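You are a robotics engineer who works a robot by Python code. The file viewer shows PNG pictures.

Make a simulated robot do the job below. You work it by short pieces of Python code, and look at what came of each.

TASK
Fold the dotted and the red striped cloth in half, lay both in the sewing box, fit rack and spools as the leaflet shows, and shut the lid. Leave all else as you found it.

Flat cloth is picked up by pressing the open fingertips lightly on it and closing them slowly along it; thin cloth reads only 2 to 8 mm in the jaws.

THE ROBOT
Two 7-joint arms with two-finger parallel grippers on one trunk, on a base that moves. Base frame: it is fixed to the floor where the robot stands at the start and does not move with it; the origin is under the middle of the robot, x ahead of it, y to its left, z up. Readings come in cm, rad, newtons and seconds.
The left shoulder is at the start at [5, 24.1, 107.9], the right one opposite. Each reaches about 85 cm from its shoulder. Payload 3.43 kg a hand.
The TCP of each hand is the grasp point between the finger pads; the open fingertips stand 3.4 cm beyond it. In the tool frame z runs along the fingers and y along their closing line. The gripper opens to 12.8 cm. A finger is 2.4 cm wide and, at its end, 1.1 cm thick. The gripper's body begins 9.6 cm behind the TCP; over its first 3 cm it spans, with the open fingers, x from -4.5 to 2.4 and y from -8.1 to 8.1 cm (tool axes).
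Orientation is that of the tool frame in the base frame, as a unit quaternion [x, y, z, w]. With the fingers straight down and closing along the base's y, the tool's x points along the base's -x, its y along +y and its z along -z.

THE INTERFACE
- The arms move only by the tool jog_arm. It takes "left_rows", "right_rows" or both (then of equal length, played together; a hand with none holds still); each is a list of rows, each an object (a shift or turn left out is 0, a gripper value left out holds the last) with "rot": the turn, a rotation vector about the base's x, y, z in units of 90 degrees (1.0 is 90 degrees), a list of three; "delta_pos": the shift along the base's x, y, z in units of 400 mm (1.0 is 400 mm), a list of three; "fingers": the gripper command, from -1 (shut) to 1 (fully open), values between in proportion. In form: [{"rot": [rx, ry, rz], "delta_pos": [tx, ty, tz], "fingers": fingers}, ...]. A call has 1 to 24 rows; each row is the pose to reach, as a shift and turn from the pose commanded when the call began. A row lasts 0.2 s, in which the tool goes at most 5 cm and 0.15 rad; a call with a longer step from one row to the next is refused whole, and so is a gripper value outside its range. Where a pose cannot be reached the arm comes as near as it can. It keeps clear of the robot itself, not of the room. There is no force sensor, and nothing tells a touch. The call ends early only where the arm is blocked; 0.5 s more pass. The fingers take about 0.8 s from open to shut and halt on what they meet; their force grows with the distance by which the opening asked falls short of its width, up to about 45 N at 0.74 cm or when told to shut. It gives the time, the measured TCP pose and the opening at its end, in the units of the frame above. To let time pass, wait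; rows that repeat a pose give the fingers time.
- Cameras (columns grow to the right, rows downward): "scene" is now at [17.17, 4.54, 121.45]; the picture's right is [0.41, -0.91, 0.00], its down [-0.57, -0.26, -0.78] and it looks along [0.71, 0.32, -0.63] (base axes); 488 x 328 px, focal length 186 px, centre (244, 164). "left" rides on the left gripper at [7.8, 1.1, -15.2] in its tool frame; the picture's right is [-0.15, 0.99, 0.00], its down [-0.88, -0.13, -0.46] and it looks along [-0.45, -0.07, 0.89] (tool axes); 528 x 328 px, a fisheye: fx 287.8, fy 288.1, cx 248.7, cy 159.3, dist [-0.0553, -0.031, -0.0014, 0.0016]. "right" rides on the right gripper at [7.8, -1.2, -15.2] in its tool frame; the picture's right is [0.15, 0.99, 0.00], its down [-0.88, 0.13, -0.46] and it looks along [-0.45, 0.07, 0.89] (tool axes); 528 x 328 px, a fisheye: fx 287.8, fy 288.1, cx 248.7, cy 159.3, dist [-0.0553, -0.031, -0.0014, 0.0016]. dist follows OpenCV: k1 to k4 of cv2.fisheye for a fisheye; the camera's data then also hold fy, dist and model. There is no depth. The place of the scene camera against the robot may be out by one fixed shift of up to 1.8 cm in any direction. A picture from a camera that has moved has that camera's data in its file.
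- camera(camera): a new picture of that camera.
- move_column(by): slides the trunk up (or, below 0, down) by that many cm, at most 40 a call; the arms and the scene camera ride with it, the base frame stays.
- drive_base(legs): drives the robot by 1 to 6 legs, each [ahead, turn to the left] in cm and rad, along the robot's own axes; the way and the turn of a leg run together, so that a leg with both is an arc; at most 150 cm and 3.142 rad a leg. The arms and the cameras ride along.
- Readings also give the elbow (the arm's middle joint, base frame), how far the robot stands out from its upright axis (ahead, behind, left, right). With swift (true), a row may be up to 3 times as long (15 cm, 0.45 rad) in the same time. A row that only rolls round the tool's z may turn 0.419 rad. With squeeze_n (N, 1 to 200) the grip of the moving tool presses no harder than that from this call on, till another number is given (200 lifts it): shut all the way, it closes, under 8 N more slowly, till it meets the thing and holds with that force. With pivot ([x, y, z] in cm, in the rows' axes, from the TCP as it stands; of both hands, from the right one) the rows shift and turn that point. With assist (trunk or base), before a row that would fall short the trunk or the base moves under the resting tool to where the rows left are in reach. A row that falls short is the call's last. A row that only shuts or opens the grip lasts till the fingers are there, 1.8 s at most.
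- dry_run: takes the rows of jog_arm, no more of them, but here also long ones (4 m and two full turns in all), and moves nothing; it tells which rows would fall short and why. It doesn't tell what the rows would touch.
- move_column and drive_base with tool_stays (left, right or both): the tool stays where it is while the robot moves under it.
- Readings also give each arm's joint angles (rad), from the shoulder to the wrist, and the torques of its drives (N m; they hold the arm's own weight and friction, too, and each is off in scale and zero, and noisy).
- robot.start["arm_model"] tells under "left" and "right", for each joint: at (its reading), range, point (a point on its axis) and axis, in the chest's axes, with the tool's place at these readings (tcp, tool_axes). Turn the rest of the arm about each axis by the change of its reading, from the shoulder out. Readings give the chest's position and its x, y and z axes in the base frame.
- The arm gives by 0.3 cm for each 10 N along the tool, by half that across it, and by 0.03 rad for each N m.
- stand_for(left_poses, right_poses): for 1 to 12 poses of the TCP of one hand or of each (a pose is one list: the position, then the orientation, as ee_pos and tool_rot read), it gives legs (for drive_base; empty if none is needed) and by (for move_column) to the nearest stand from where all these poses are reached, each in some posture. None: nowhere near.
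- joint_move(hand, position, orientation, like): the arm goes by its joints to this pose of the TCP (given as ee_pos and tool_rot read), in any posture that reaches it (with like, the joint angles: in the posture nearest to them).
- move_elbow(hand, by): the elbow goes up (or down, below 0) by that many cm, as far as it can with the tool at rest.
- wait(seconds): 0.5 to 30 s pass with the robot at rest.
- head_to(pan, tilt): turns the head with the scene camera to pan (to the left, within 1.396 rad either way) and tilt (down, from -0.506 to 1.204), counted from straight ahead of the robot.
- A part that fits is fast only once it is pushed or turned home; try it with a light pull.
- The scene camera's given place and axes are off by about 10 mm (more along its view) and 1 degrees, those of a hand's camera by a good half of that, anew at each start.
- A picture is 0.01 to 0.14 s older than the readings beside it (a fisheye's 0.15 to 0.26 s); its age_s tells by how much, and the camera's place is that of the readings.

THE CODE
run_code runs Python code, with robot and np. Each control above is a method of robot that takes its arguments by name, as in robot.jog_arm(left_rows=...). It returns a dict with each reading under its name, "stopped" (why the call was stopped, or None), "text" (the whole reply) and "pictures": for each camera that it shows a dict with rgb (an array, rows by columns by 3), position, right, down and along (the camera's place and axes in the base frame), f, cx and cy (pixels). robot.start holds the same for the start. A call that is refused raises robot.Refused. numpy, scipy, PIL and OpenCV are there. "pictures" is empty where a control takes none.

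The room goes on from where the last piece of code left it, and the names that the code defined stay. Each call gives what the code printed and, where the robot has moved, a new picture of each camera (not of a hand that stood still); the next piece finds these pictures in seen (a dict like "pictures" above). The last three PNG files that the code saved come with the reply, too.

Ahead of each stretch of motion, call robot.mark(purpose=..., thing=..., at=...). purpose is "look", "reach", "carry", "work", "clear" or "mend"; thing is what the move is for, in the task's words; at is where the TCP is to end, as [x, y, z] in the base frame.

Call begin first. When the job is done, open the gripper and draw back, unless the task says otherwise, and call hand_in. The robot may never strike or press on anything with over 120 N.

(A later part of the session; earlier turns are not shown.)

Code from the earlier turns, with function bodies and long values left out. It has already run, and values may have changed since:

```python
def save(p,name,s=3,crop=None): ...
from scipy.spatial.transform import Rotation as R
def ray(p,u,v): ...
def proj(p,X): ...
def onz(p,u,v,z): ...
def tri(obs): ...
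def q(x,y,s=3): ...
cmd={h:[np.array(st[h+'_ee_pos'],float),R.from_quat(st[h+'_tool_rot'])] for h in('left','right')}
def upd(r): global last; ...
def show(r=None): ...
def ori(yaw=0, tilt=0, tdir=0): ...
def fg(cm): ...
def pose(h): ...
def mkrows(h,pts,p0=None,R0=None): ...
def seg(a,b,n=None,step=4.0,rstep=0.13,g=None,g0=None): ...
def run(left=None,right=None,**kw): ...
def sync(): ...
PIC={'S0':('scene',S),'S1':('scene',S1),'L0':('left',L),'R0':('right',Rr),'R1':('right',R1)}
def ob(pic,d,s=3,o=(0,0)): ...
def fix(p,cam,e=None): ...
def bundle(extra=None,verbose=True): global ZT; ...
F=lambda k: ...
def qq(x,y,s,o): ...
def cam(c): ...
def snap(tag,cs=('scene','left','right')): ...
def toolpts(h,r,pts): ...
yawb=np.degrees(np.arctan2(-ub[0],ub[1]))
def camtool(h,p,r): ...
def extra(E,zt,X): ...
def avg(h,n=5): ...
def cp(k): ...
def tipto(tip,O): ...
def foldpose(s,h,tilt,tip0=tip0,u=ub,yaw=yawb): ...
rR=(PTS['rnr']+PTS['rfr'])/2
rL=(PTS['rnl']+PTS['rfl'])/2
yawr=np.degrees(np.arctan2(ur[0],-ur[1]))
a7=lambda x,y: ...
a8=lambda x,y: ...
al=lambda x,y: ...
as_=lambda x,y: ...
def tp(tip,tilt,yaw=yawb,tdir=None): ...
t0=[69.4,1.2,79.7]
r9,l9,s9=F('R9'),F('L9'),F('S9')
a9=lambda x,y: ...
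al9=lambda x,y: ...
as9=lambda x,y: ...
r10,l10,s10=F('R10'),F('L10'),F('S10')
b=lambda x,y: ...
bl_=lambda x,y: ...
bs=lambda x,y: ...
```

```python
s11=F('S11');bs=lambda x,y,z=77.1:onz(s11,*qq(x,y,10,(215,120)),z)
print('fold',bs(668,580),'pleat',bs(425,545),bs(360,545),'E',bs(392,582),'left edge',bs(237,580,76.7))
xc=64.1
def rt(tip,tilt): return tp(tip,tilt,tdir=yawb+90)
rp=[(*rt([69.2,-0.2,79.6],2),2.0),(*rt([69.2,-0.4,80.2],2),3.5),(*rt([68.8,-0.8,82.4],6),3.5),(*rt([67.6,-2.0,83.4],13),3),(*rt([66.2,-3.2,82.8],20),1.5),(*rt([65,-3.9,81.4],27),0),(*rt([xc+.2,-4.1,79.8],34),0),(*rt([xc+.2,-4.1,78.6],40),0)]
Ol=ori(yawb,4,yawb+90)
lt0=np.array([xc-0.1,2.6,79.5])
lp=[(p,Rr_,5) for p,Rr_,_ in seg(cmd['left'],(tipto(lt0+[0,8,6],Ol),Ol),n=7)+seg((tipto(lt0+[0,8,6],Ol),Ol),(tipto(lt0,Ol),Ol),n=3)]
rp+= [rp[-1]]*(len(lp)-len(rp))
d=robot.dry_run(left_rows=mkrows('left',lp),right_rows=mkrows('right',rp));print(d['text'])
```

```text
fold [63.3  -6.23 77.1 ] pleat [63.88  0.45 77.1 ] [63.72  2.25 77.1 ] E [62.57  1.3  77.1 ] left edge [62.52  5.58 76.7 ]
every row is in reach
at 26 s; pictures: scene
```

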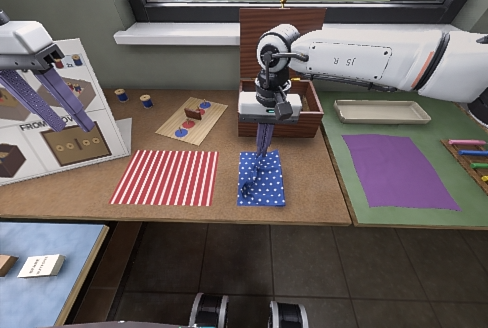

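```python
xc=63.6
rp=[(cmd['right'][0],cmd['right'][1],2.5),(*rt([69.2,-0.2,80.4],2),3.5),(*rt([68.8,-0.8,82.6],6),3.5),(*rt([67.6,-2.0,83.6],13),3),(*rt([66.0,-3.2,82.8],20),1.5),(*rt([64.6,-3.7,81.4],27),0),(*rt([xc+.2,-3.8,79.8],34),0),(*rt([xc+.2,-3.8,78.6],40),0),(*rt([xc+.2,-3.8,78.1],40),0),(*rt([xc+.2,-3.8,77.7],40),0)]
lt0=np.array([xc-0.15,2.5,80.5])
lp=[(p,Rr_,5) for p,Rr_,_ in seg(cmd['left'],(tipto(lt0+[0,8,6],Ol),Ol),n=7)+seg((tipto(lt0+[0,8,6],Ol),Ol),(tipto(lt0,Ol),Ol),n=3)]
robot.mark(purpose='mend',thing='dotted cloth',at=rp[-1][0].tolist())
run(left=lp,right=rp);show();print(cmd['right'][0],cmd['left'][0])
snap('12');save(PIC['R12'][1],'r.png',5,(130,0,400,245));save(PIC['L12'][1],'l.png',5,(100,0,370,245));save(PIC['S12'][1],'s.png',10,(215,120,315,215))
```

```text
t 28.4 stopped None base [18.12, -0.01, 0.001] chest [17.99, -0.06, 107.54]
left [63.27, 2.33, 83.99] z [-0.01  0.07 -1.  ] y [-0.07  1.    0.07] open 5.02 q [1.728, 0.209, -1.775, 1.527, -1.419, 1.477, -1.782] elb [53.22, 28.73, 111.84] tq [12.5, 1.43, 6.18, -0.04, -0.12, -0.13, 0.16]
right [63.75, -6.29, 80.75] z [-0.04  0.67 -0.74] y [-0.05  0.74  0.68] open 0.0 q [1.307, 0.796, -1.515, 1.712, -1.192, 0.948, -2.506] elb [45.47, -44.88, 101.31] tq [13.01, 2.03, 6.84, 1.92, 0.4, -0.52, 0.12]
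[63.94 -5.98 80.3 ] [63.47  2.26 83.89]
at 28 s; pictures: scene, right, left, r.png, l.png, s.png
```

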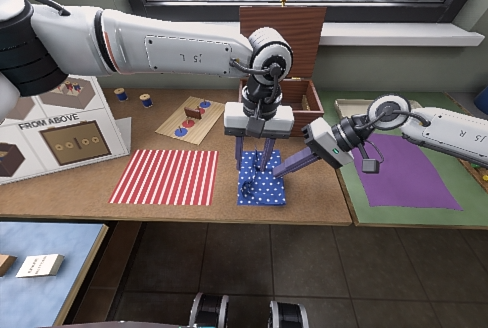

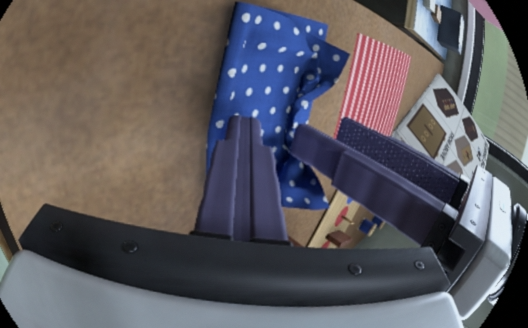

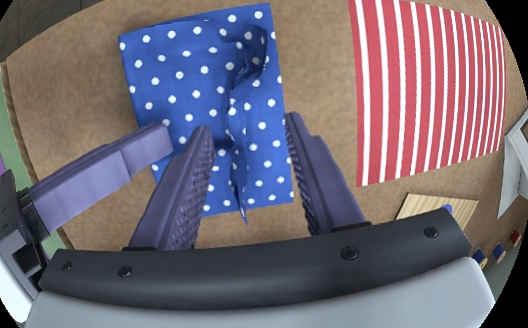

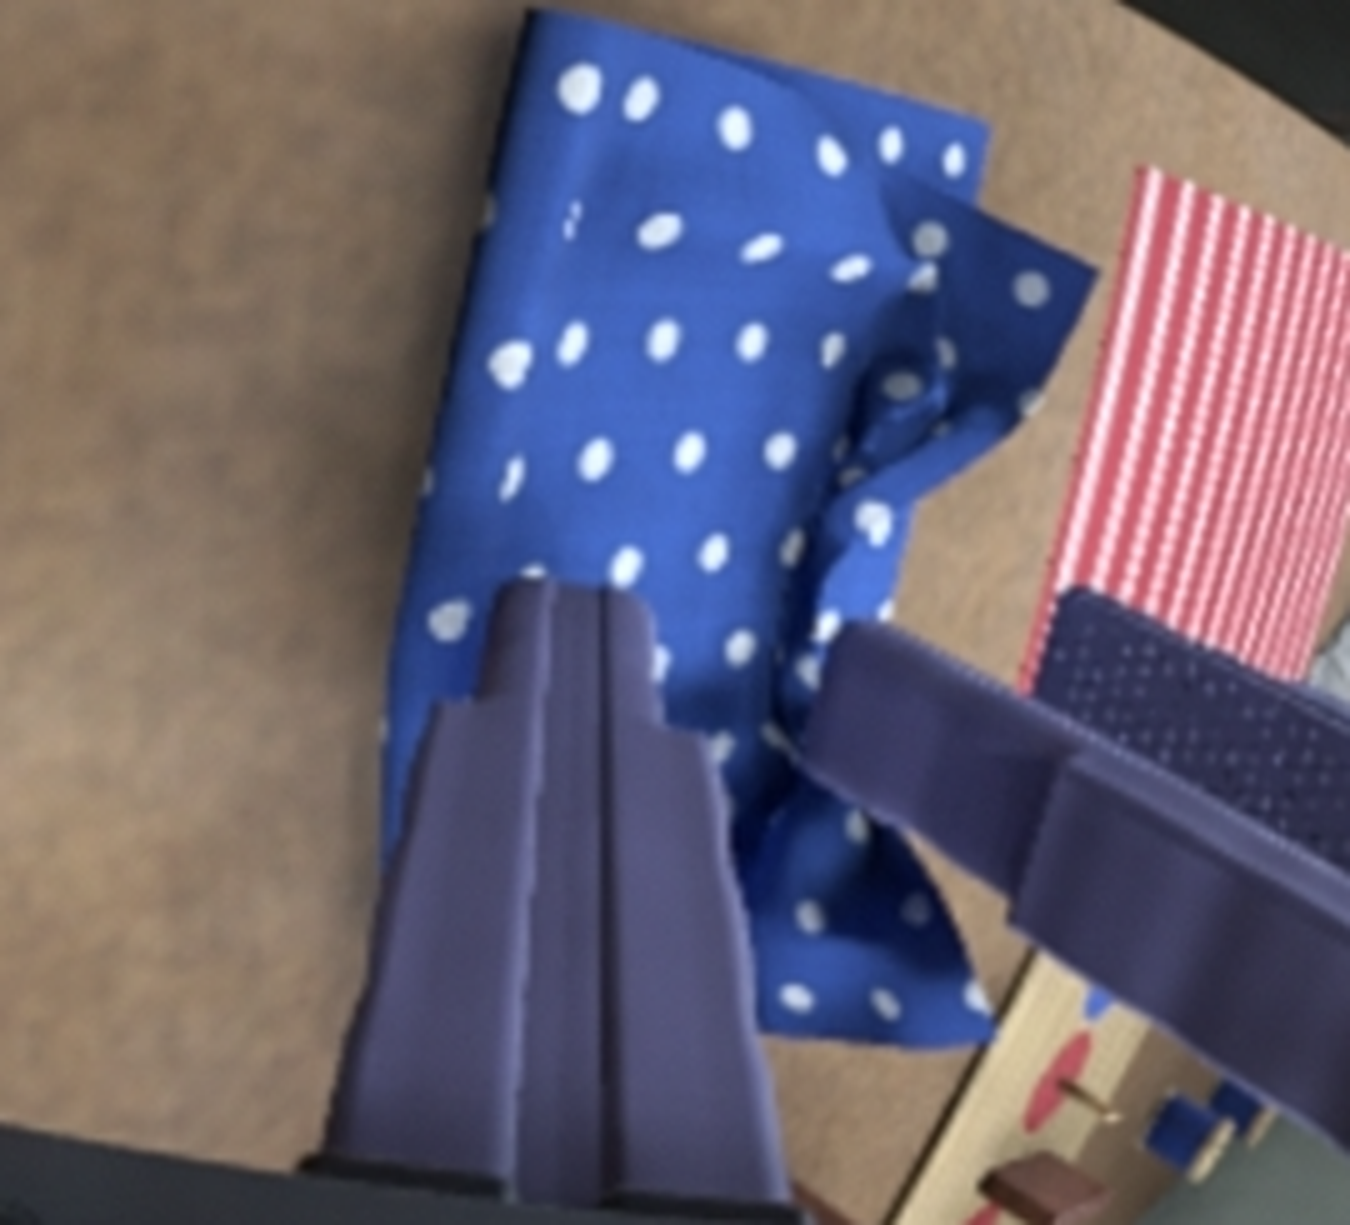

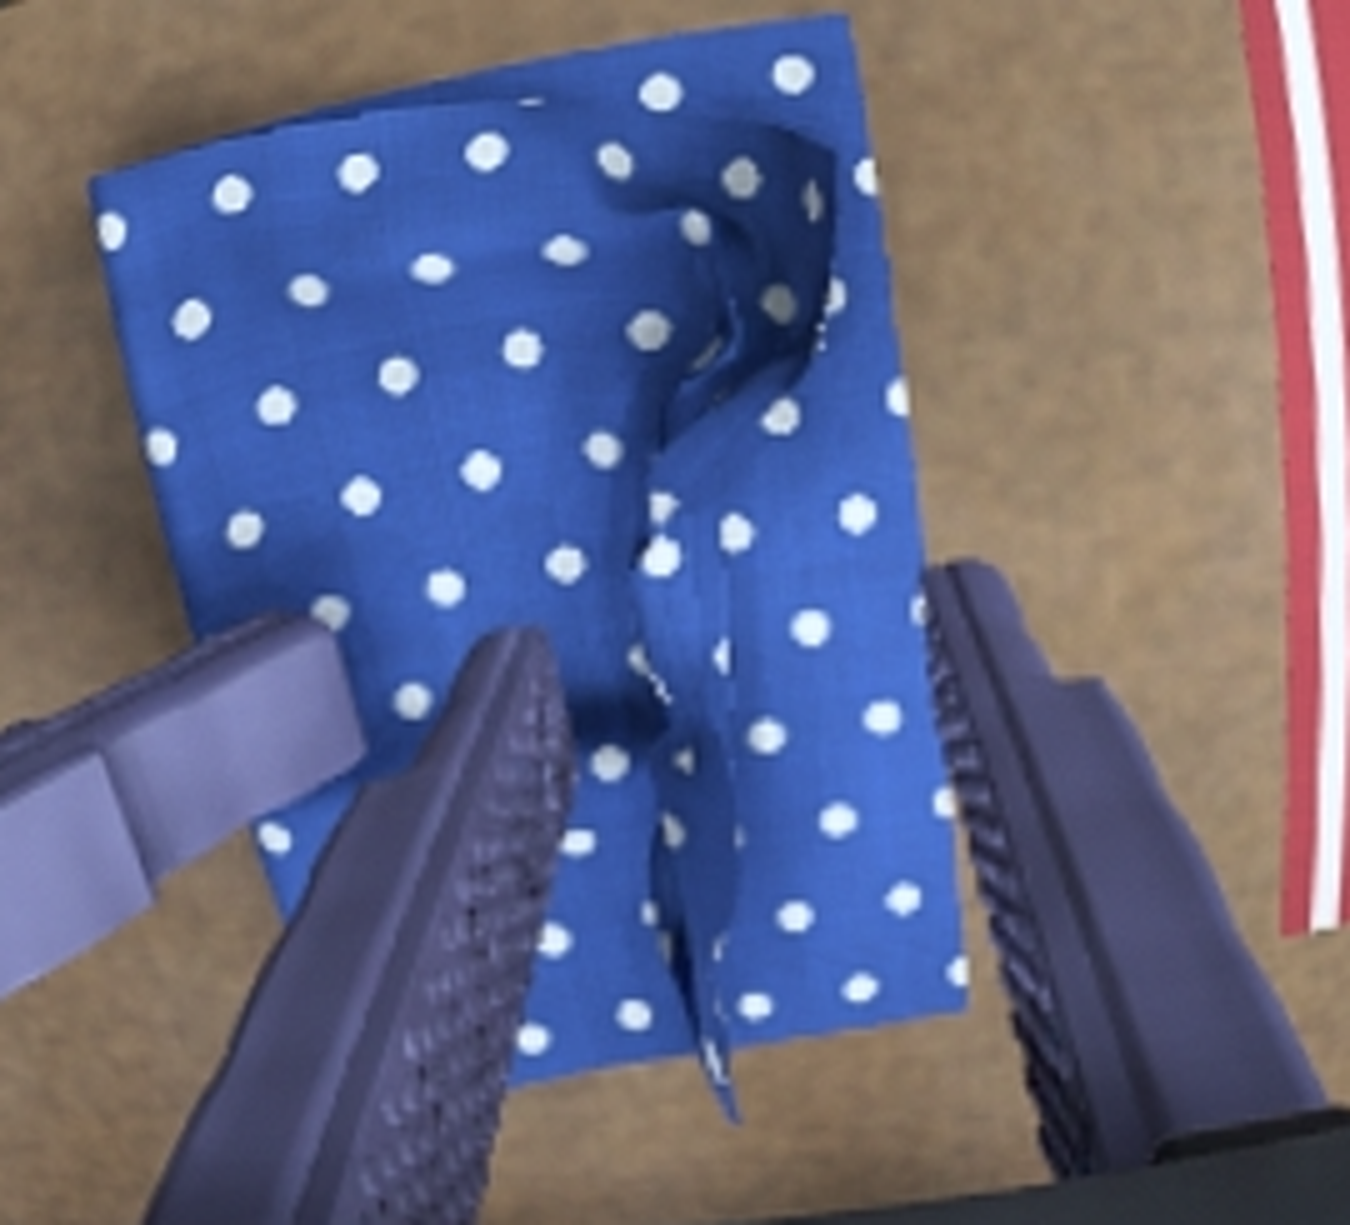

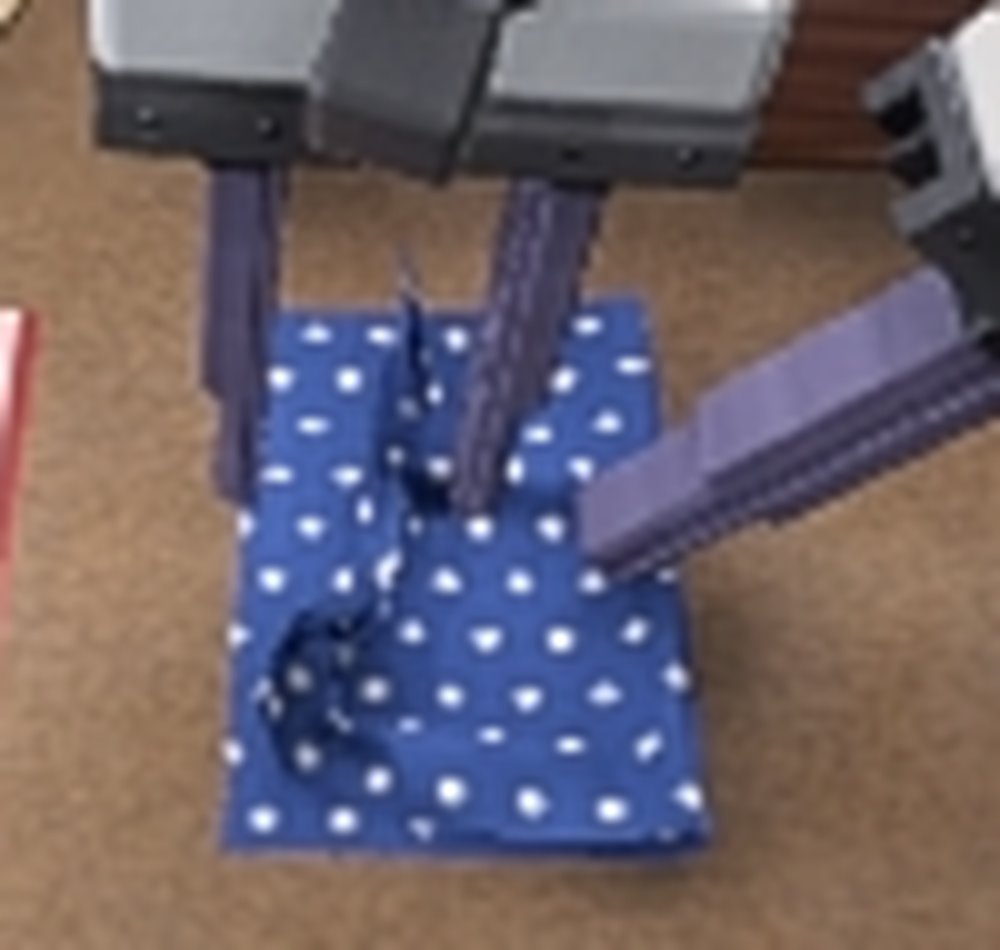

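```python
def lt(y,z,x=None):
    return (tipto([ (xc-0.15-(y-2.5)*0.065) if x is None else x,y,z],Ol),Ol,5)
lp=[lt(2.3,79),lt(2.2,78),lt(2.3,77.6),lt(3,77.6),lt(3.8,77.6),lt(4.6,77.6),lt(5.4,77.6),lt(6.2,77.6)]
rp=[(*rt([xc+.2,-3.8,77.5],40),0)]*len(lp)
robot.mark(purpose='mend',thing='dotted cloth',at=lp[-1][0].tolist())
run(left=lp,right=rp);show();print(cmd['right'][0],cmd['left'][0])
snap('13');save(PIC['R13'][1],'r.png',5,(130,0,400,245));save(PIC['L13'][1],'l.png',5,(70,0,340,245));save(PIC['S13'][1],'s.png',10,(215,120,315,215))
```

```text
t 30.6 stopped None base [18.12, -0.01, 0.001] chest [18.01, -0.09, 107.58]
left [63.18, 6.05, 81.12] z [-0.    0.07 -1.  ] y [-0.07  1.    0.07] open 5.02 q [1.707, 0.316, -1.834, 1.618, -1.466, 1.415, -1.799] elb [53.01, 31.69, 111.08] tq [13.04, 0.76, 5.97, -0.73, 0.05, 0.12, 0.07]
right [63.72, -6.43, 80.4] z [-0.05  0.67 -0.74] y [-0.05  0.74  0.68] open 0.0 q [1.304, 0.794, -1.517, 1.71, -1.196, 0.944, -2.508] elb [45.47, -44.88, 101.31] tq [13.61, 1.18, 6.88, 2.22, 0.47, -0.43, 0.09]
[63.94 -5.98 80.1 ] [63.23  5.96 80.99]
at 31 s; pictures: scene, left, r.png, l.png, s.png
```

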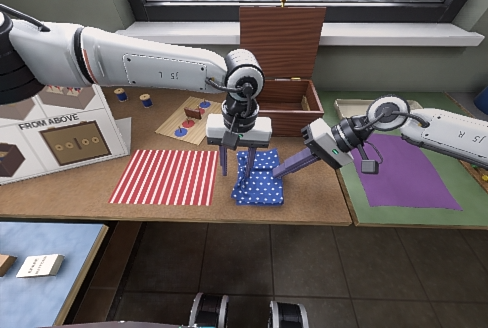

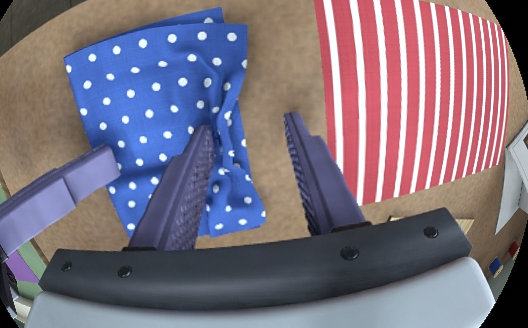

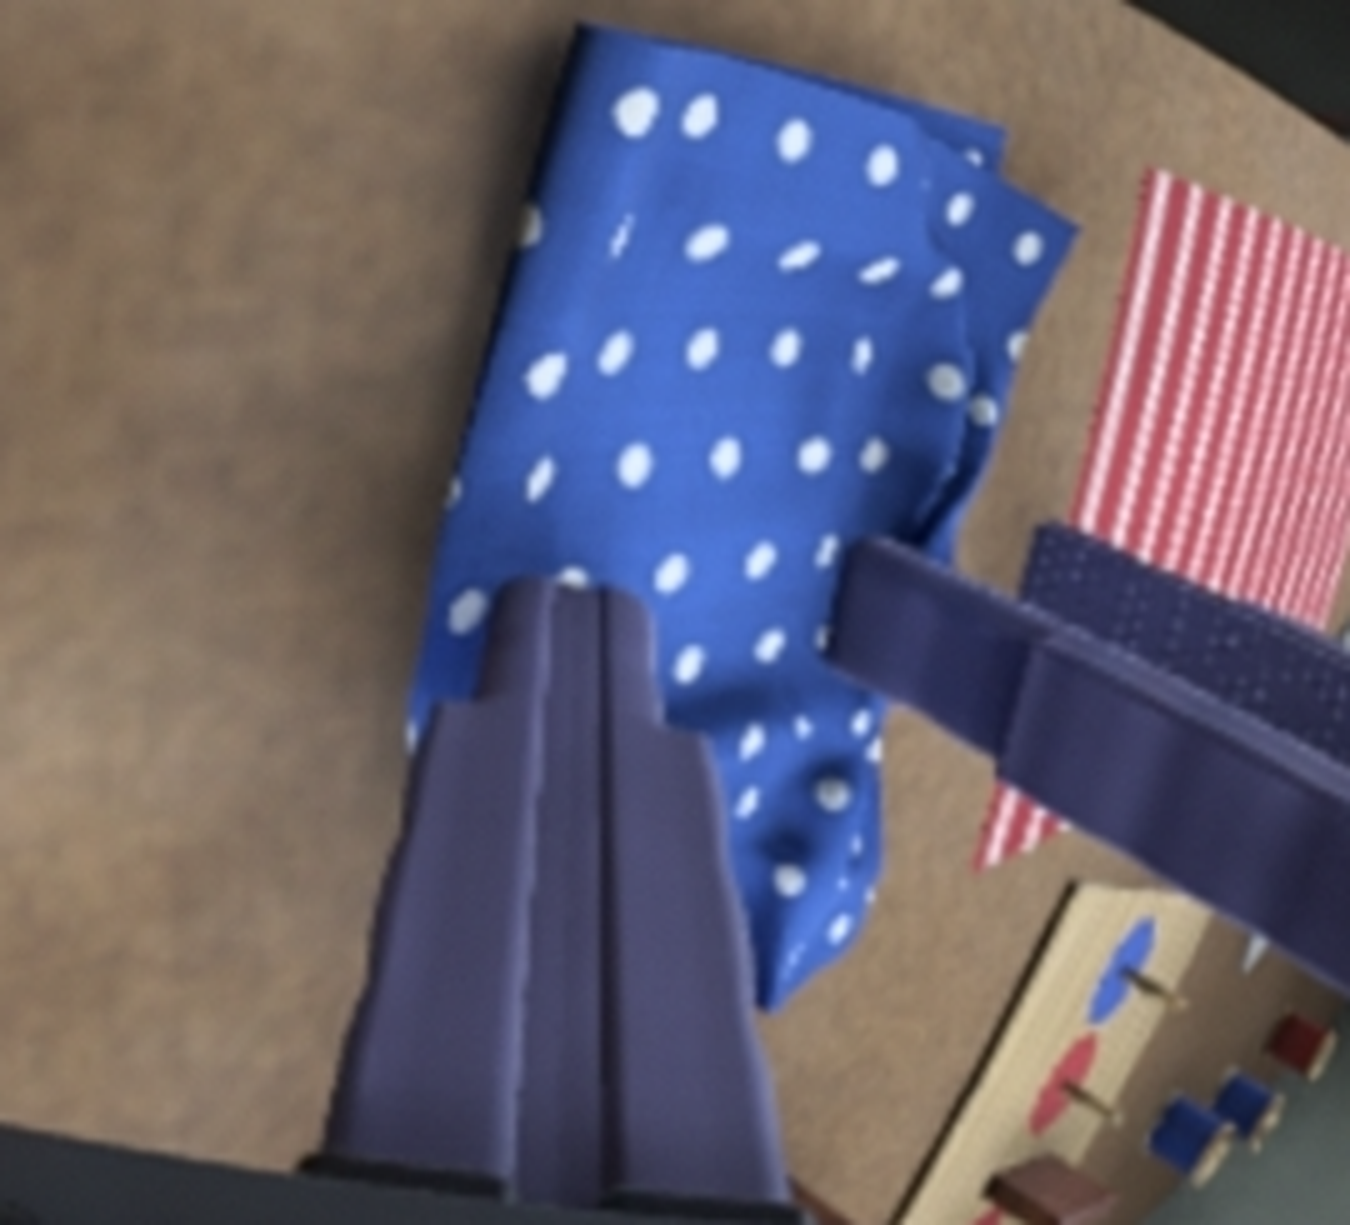

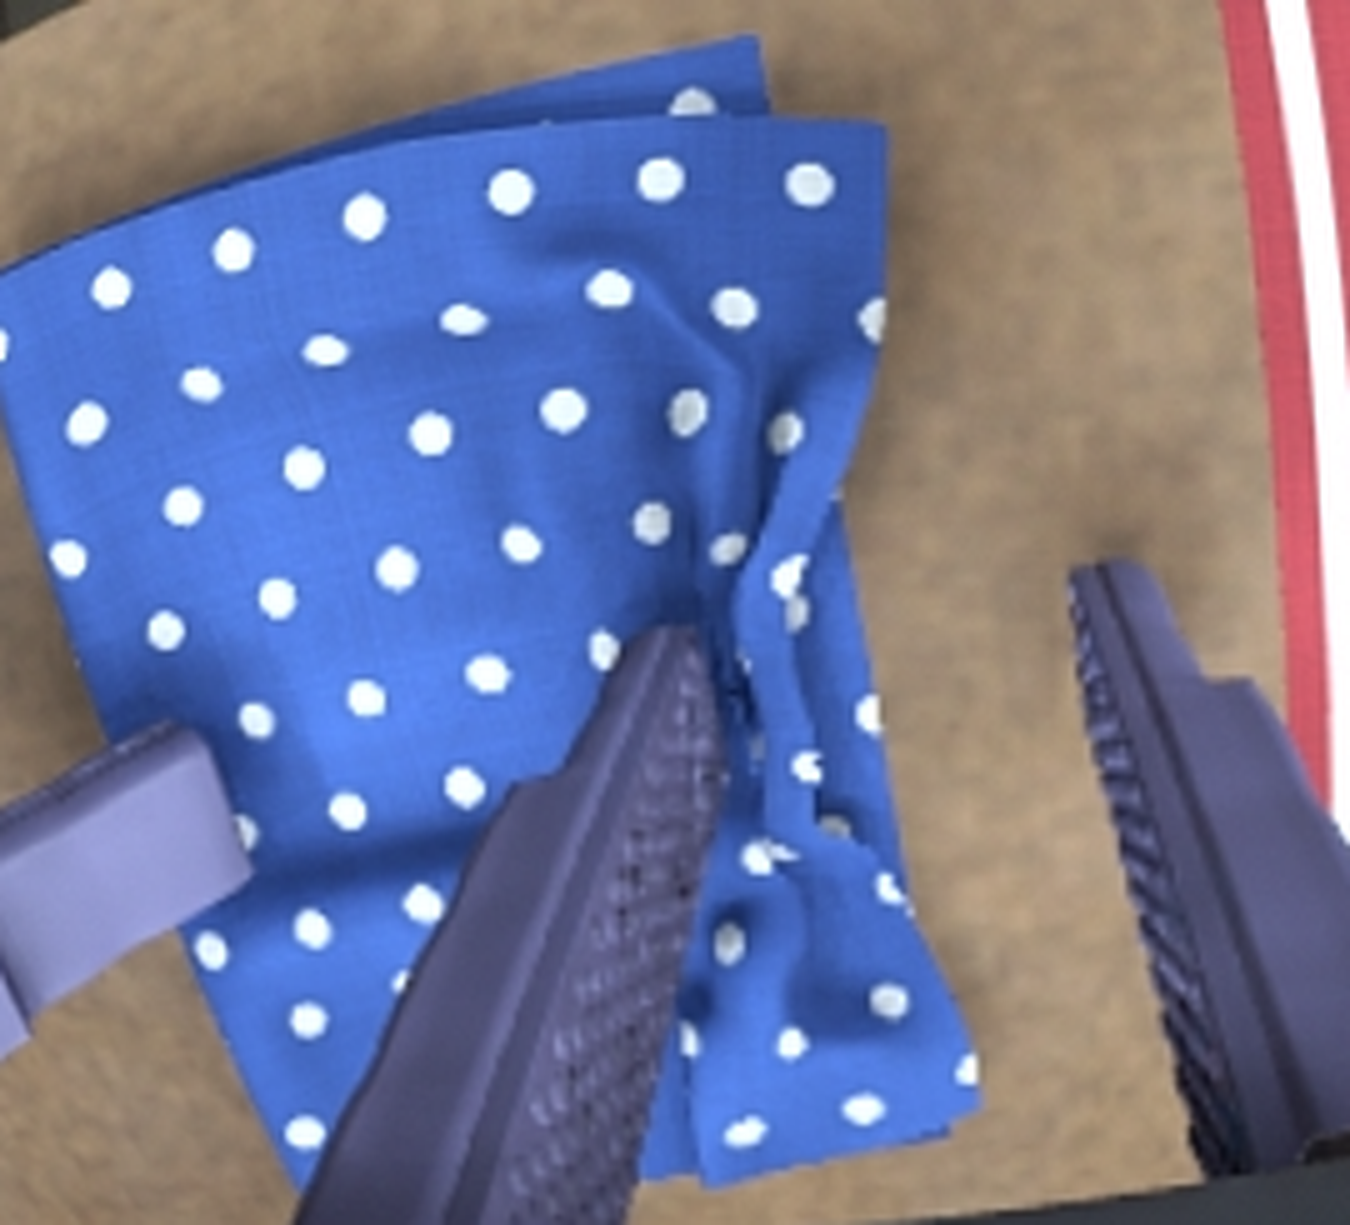

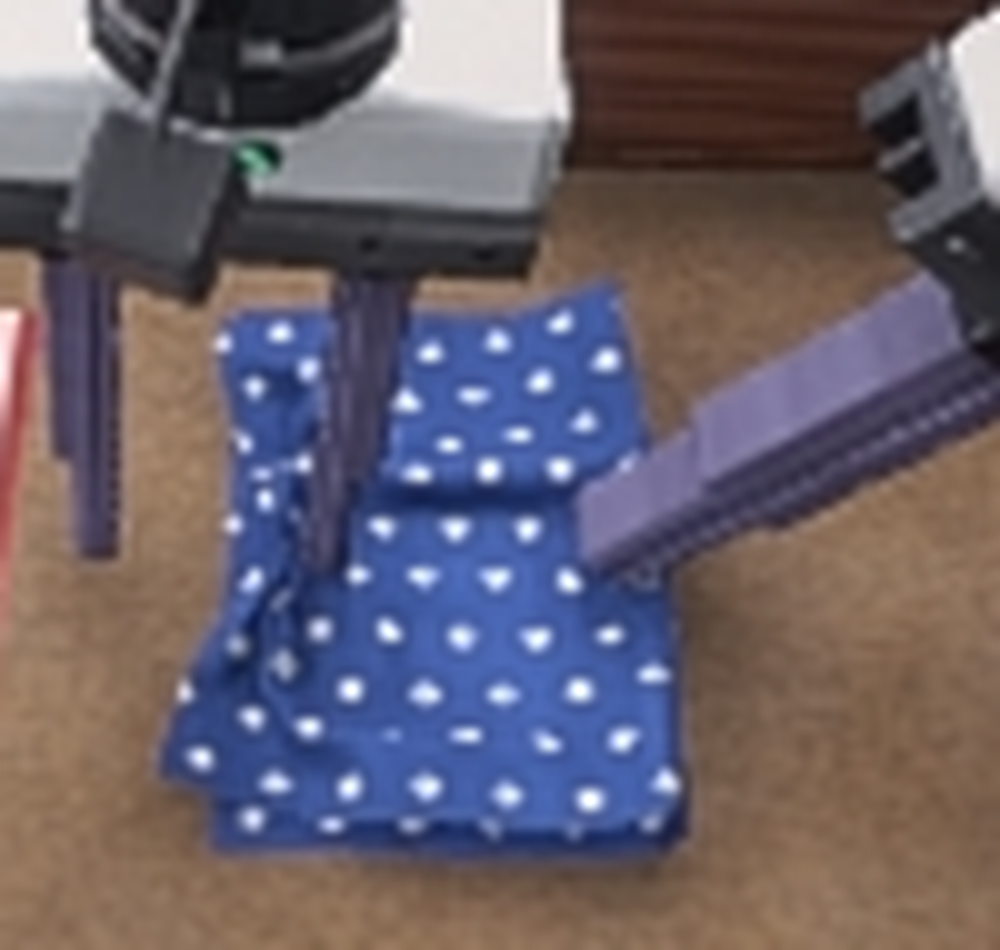

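```python
cmd['right']=[cmd['right'][0]+np.array([-0.18,-0.48,0.33]),R.from_rotvec(np.radians(2.1)*np.array([1,0.06,0]))*cmd['right'][1]]
hp=cmd['right'][0]+[0,0,-0.5]
lp=[lt(6.2,77.6),lt(6.2,77.55)]+[lt(y,77.5) for y in (6.8,7.5,8.2,8.9)]
rp=[(hp,cmd['right'][1],0)]*len(lp)
robot.mark(purpose='mend',thing='dotted cloth',at=lp[-1][0].tolist())
run(left=lp,right=rp);show();print(cmd['right'][0],cmd['left'][0])
snap('14');save(PIC['R14'][1],'r.png',5,(130,0,400,245));save(PIC['L14'][1],'l.png',5,(40,0,310,245));save(PIC['S14'][1],'s.png',10,(205,120,305,215))
```

```text
t 32.1 stopped None base [18.12, -0.01, 0.001] chest [17.97, -0.08, 107.58]
left [62.85, 8.73, 81.01] z [-0.    0.07 -1.  ] y [-0.07  1.    0.07] open 5.02 q [1.71, 0.396, -1.845, 1.682, -1.482, 1.408, -1.813] elb [52.12, 34.22, 111.3] tq [13.32, 1.21, 6.08, 0.17, 0.03, 0.04, 0.1]
right [63.79, -6.51, 80.33] z [-0.05  0.68 -0.74] y [-0.05  0.73  0.68] open 0.0 q [1.297, 0.794, -1.515, 1.705, -1.194, 0.941, -2.519] elb [45.12, -44.77, 101.4] tq [11.4, 1.84, 5.11, 1.32, -0.08, -0.32, 0.12]
[63.76 -6.46 79.93] [63.05  8.66 80.89]
at 32 s; pictures: scene, left, r.png, l.png, s.png
```

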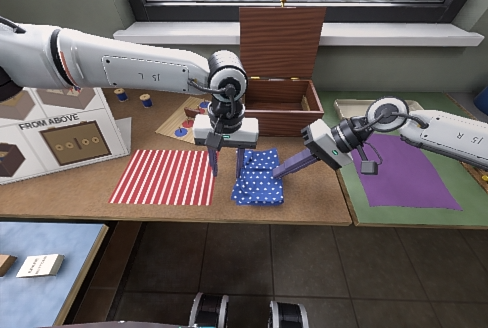

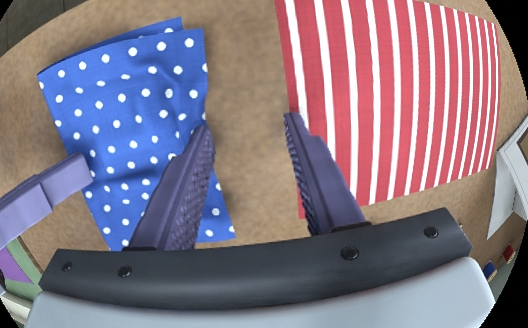

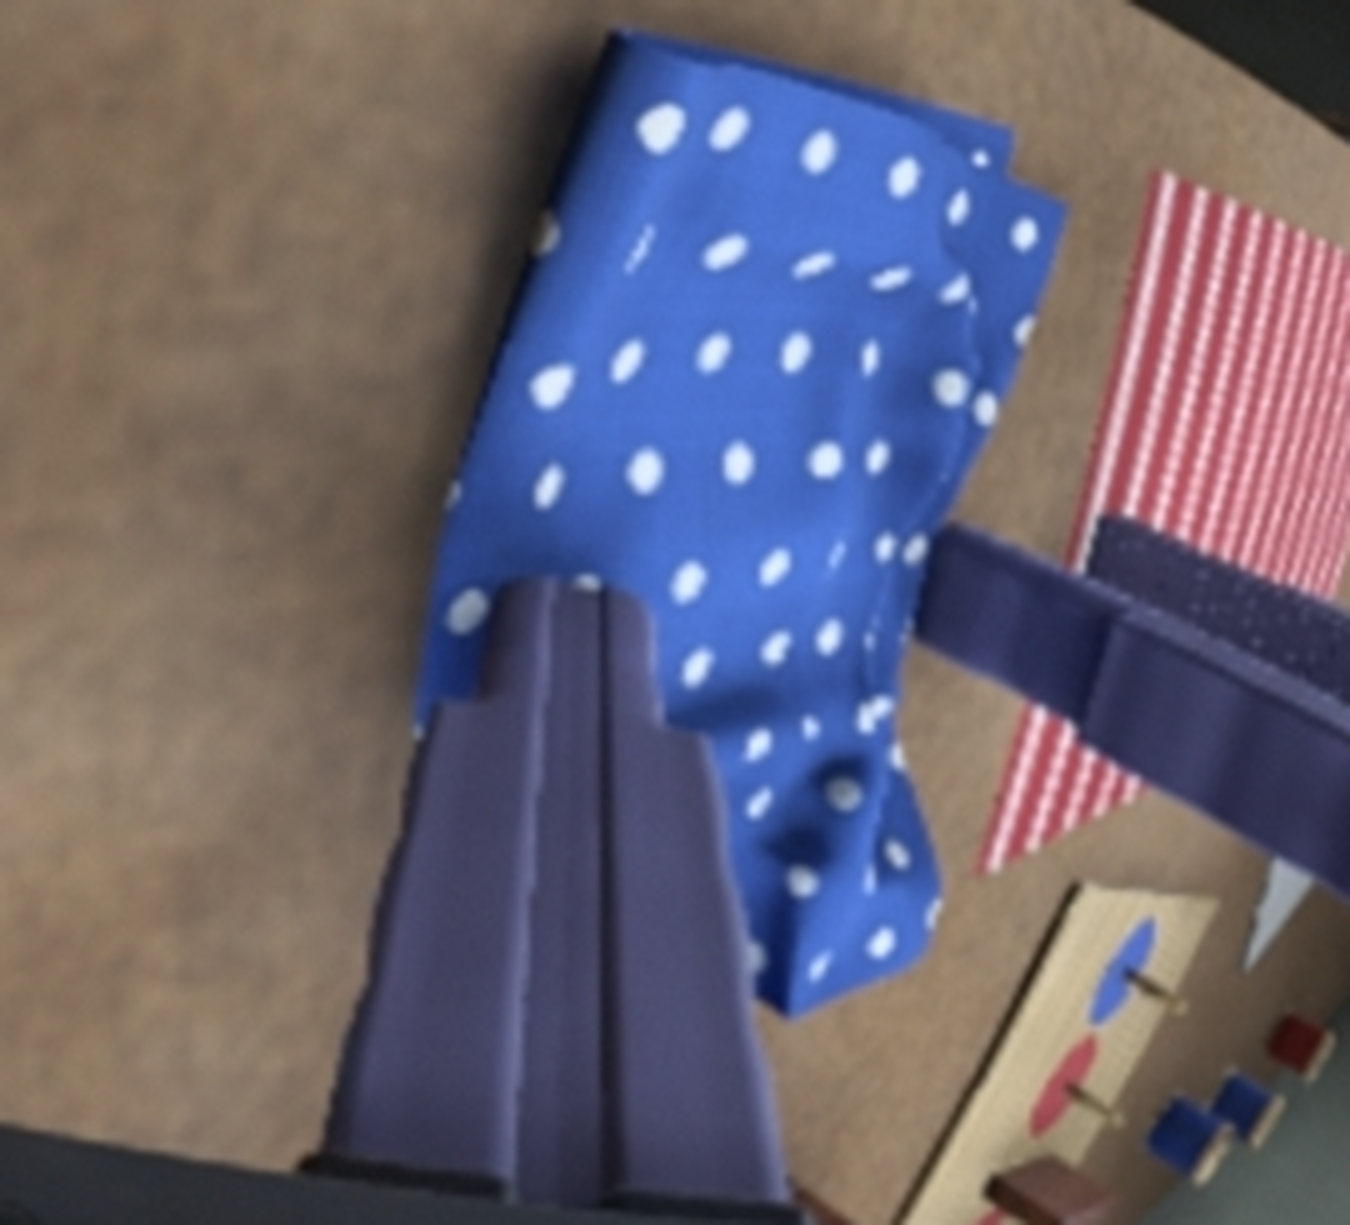

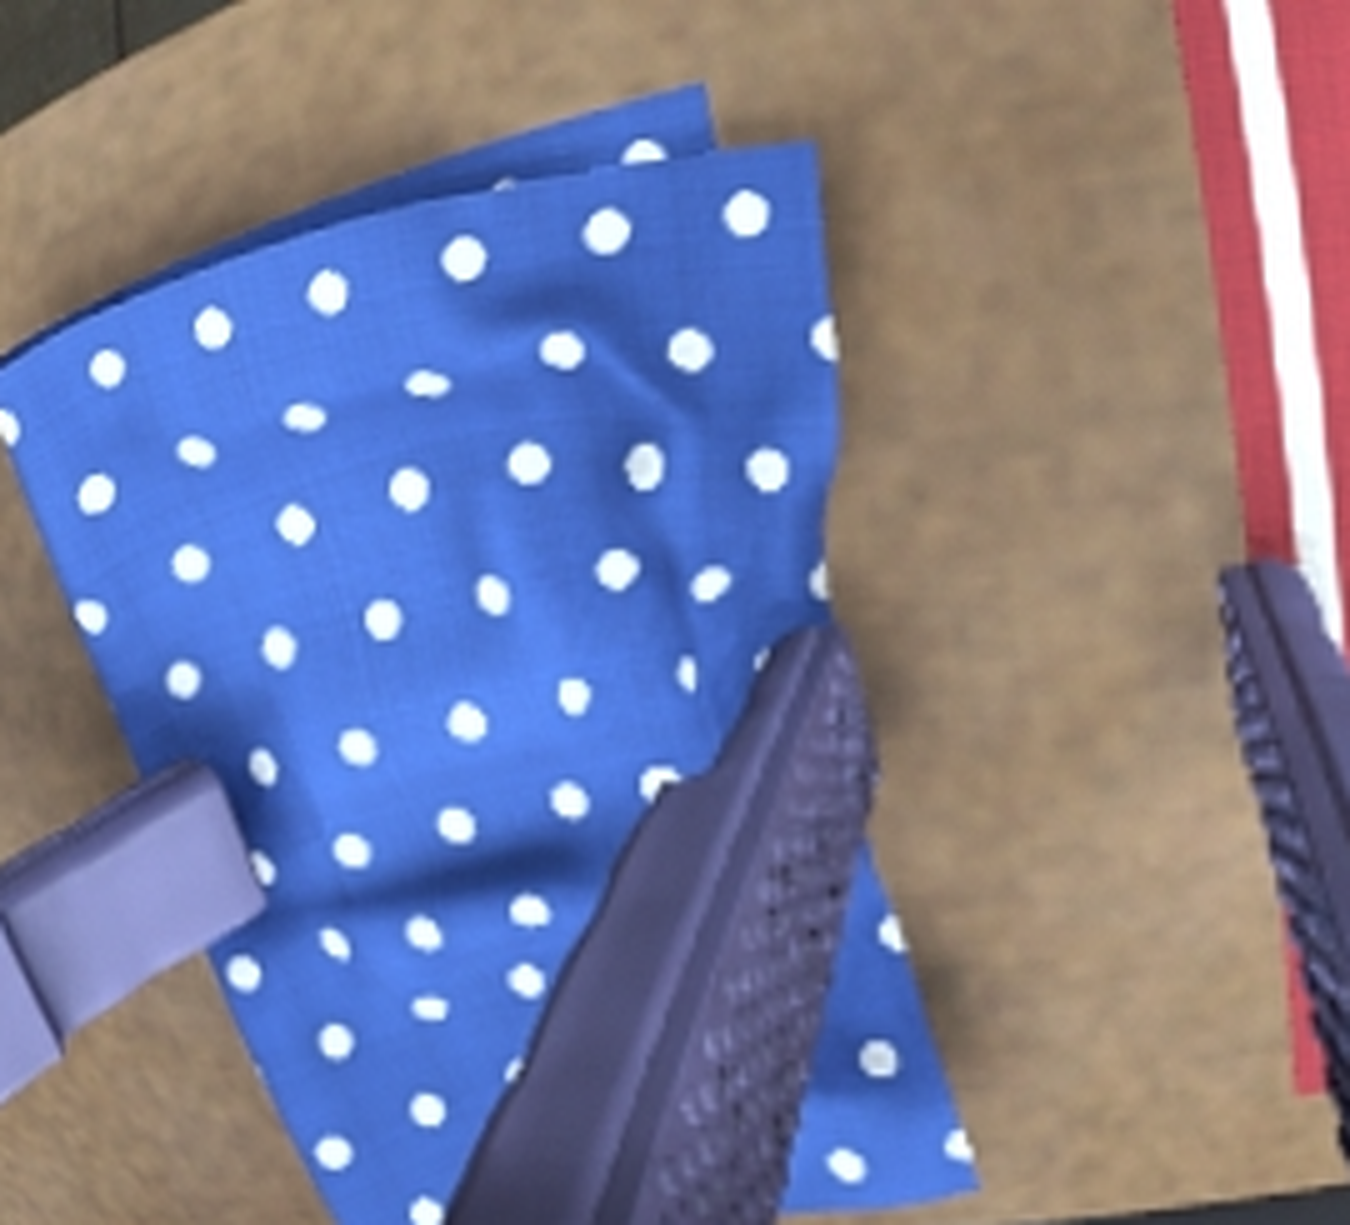

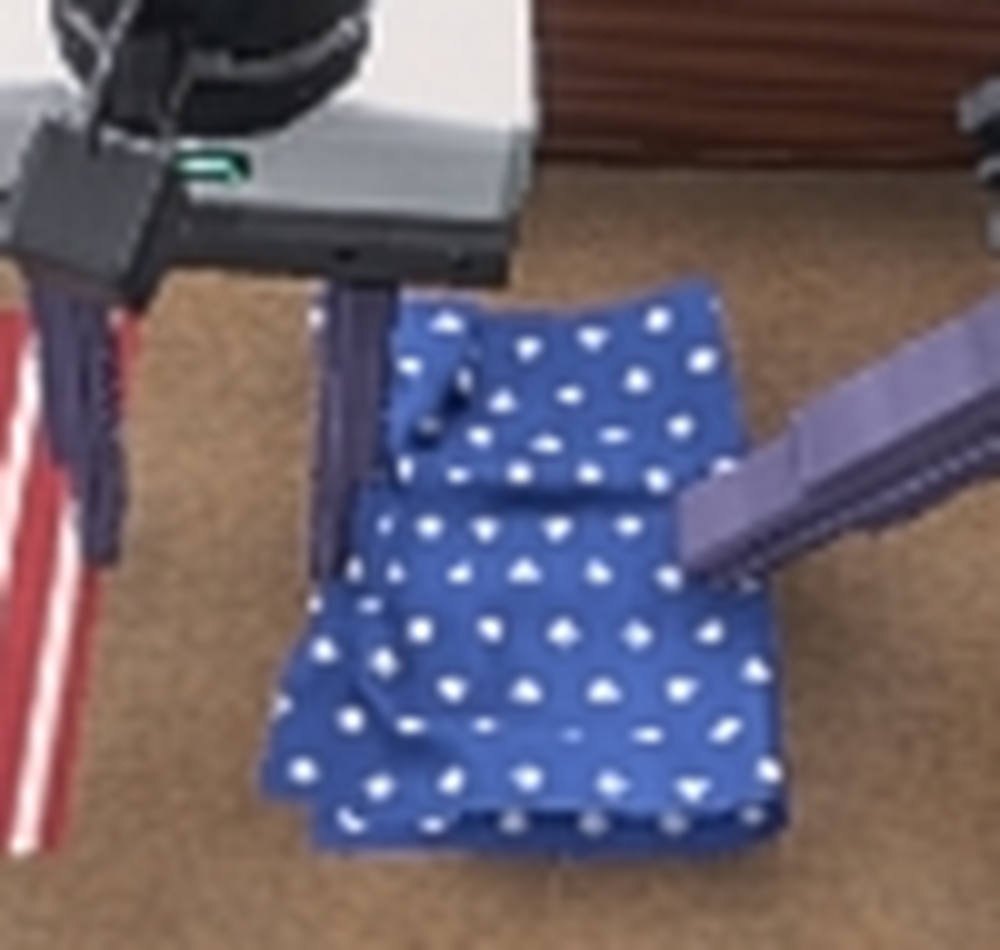

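```python
rC=(rL+rR)/2;print(rC)
Or=ori(yawr)
gl=np.array([rC[0],rC[1],83.0])
lp=[lt(9.6,77.8),lt(10.6,79)]+[(np.array(p),Or,w) for p,w in [([62.8,12.5,84.5],4.5),([62.5,16,85.5],4),([62.2,19.5,85.5],3.5),([62,22.5,84.8],3.2),([61.9,24.4,83.8],3.2),(gl,3.2)]]
rp=[(*rt([63.8,-3.9,78.4],41),0),(*rt([63.8,-4.3,79.8],40),0),(*rt([63.8,-5.5,81.4],36),1),(*rt([63.8,-7,82.6],31),2),(*rt([63.8,-8.5,83.2],26),3),(*rt([63.8,-9.5,83.4],22),3)]
robot.mark(purpose='reach',thing='red striped cloth',at=gl.tolist())
run(left=lp,right=rp);show();print(cmd['right'][0],cmd['left'][0])
snap('15');save(PIC['R15'][1],'r.png',3);save(PIC['L15'][1],'l.png',3);save(PIC['S15'][1],'s.png',10,(205,120,305,215))
```

```text
[61.84 25.05 76.66]
t 34.3 stopped None base [18.12, -0.01, 0.001] chest [18.04, -0.03, 107.74]
left [61.71, 25.21, 83.09] z [ 0. -0. -1.] y [-0.07  1.   -0.  ] open 3.19 q [1.744, 0.946, -1.827, 1.902, -1.513, 1.426, -2.135] elb [42.17, 48.21, 110.84] tq [10.68, -0.74, 6.39, 0.77, -0.07, -0.06, 0.15]
right [63.78, -10.79, 86.71] z [-0.03  0.38 -0.92] y [-0.06  0.92  0.38] open 2.99 q [1.597, 0.759, -1.583, 1.766, -1.312, 1.26, -2.234] elb [47.18, -43.95, 108.42] tq [13.51, 0.97, 6.86, 1.02, 0.29, -0.36, 0.08]
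[ 63.88 -10.77  86.55] [61.84 25.05 83.  ]
at 34 s; pictures: scene, right, left, r.png, l.png, s.png
```

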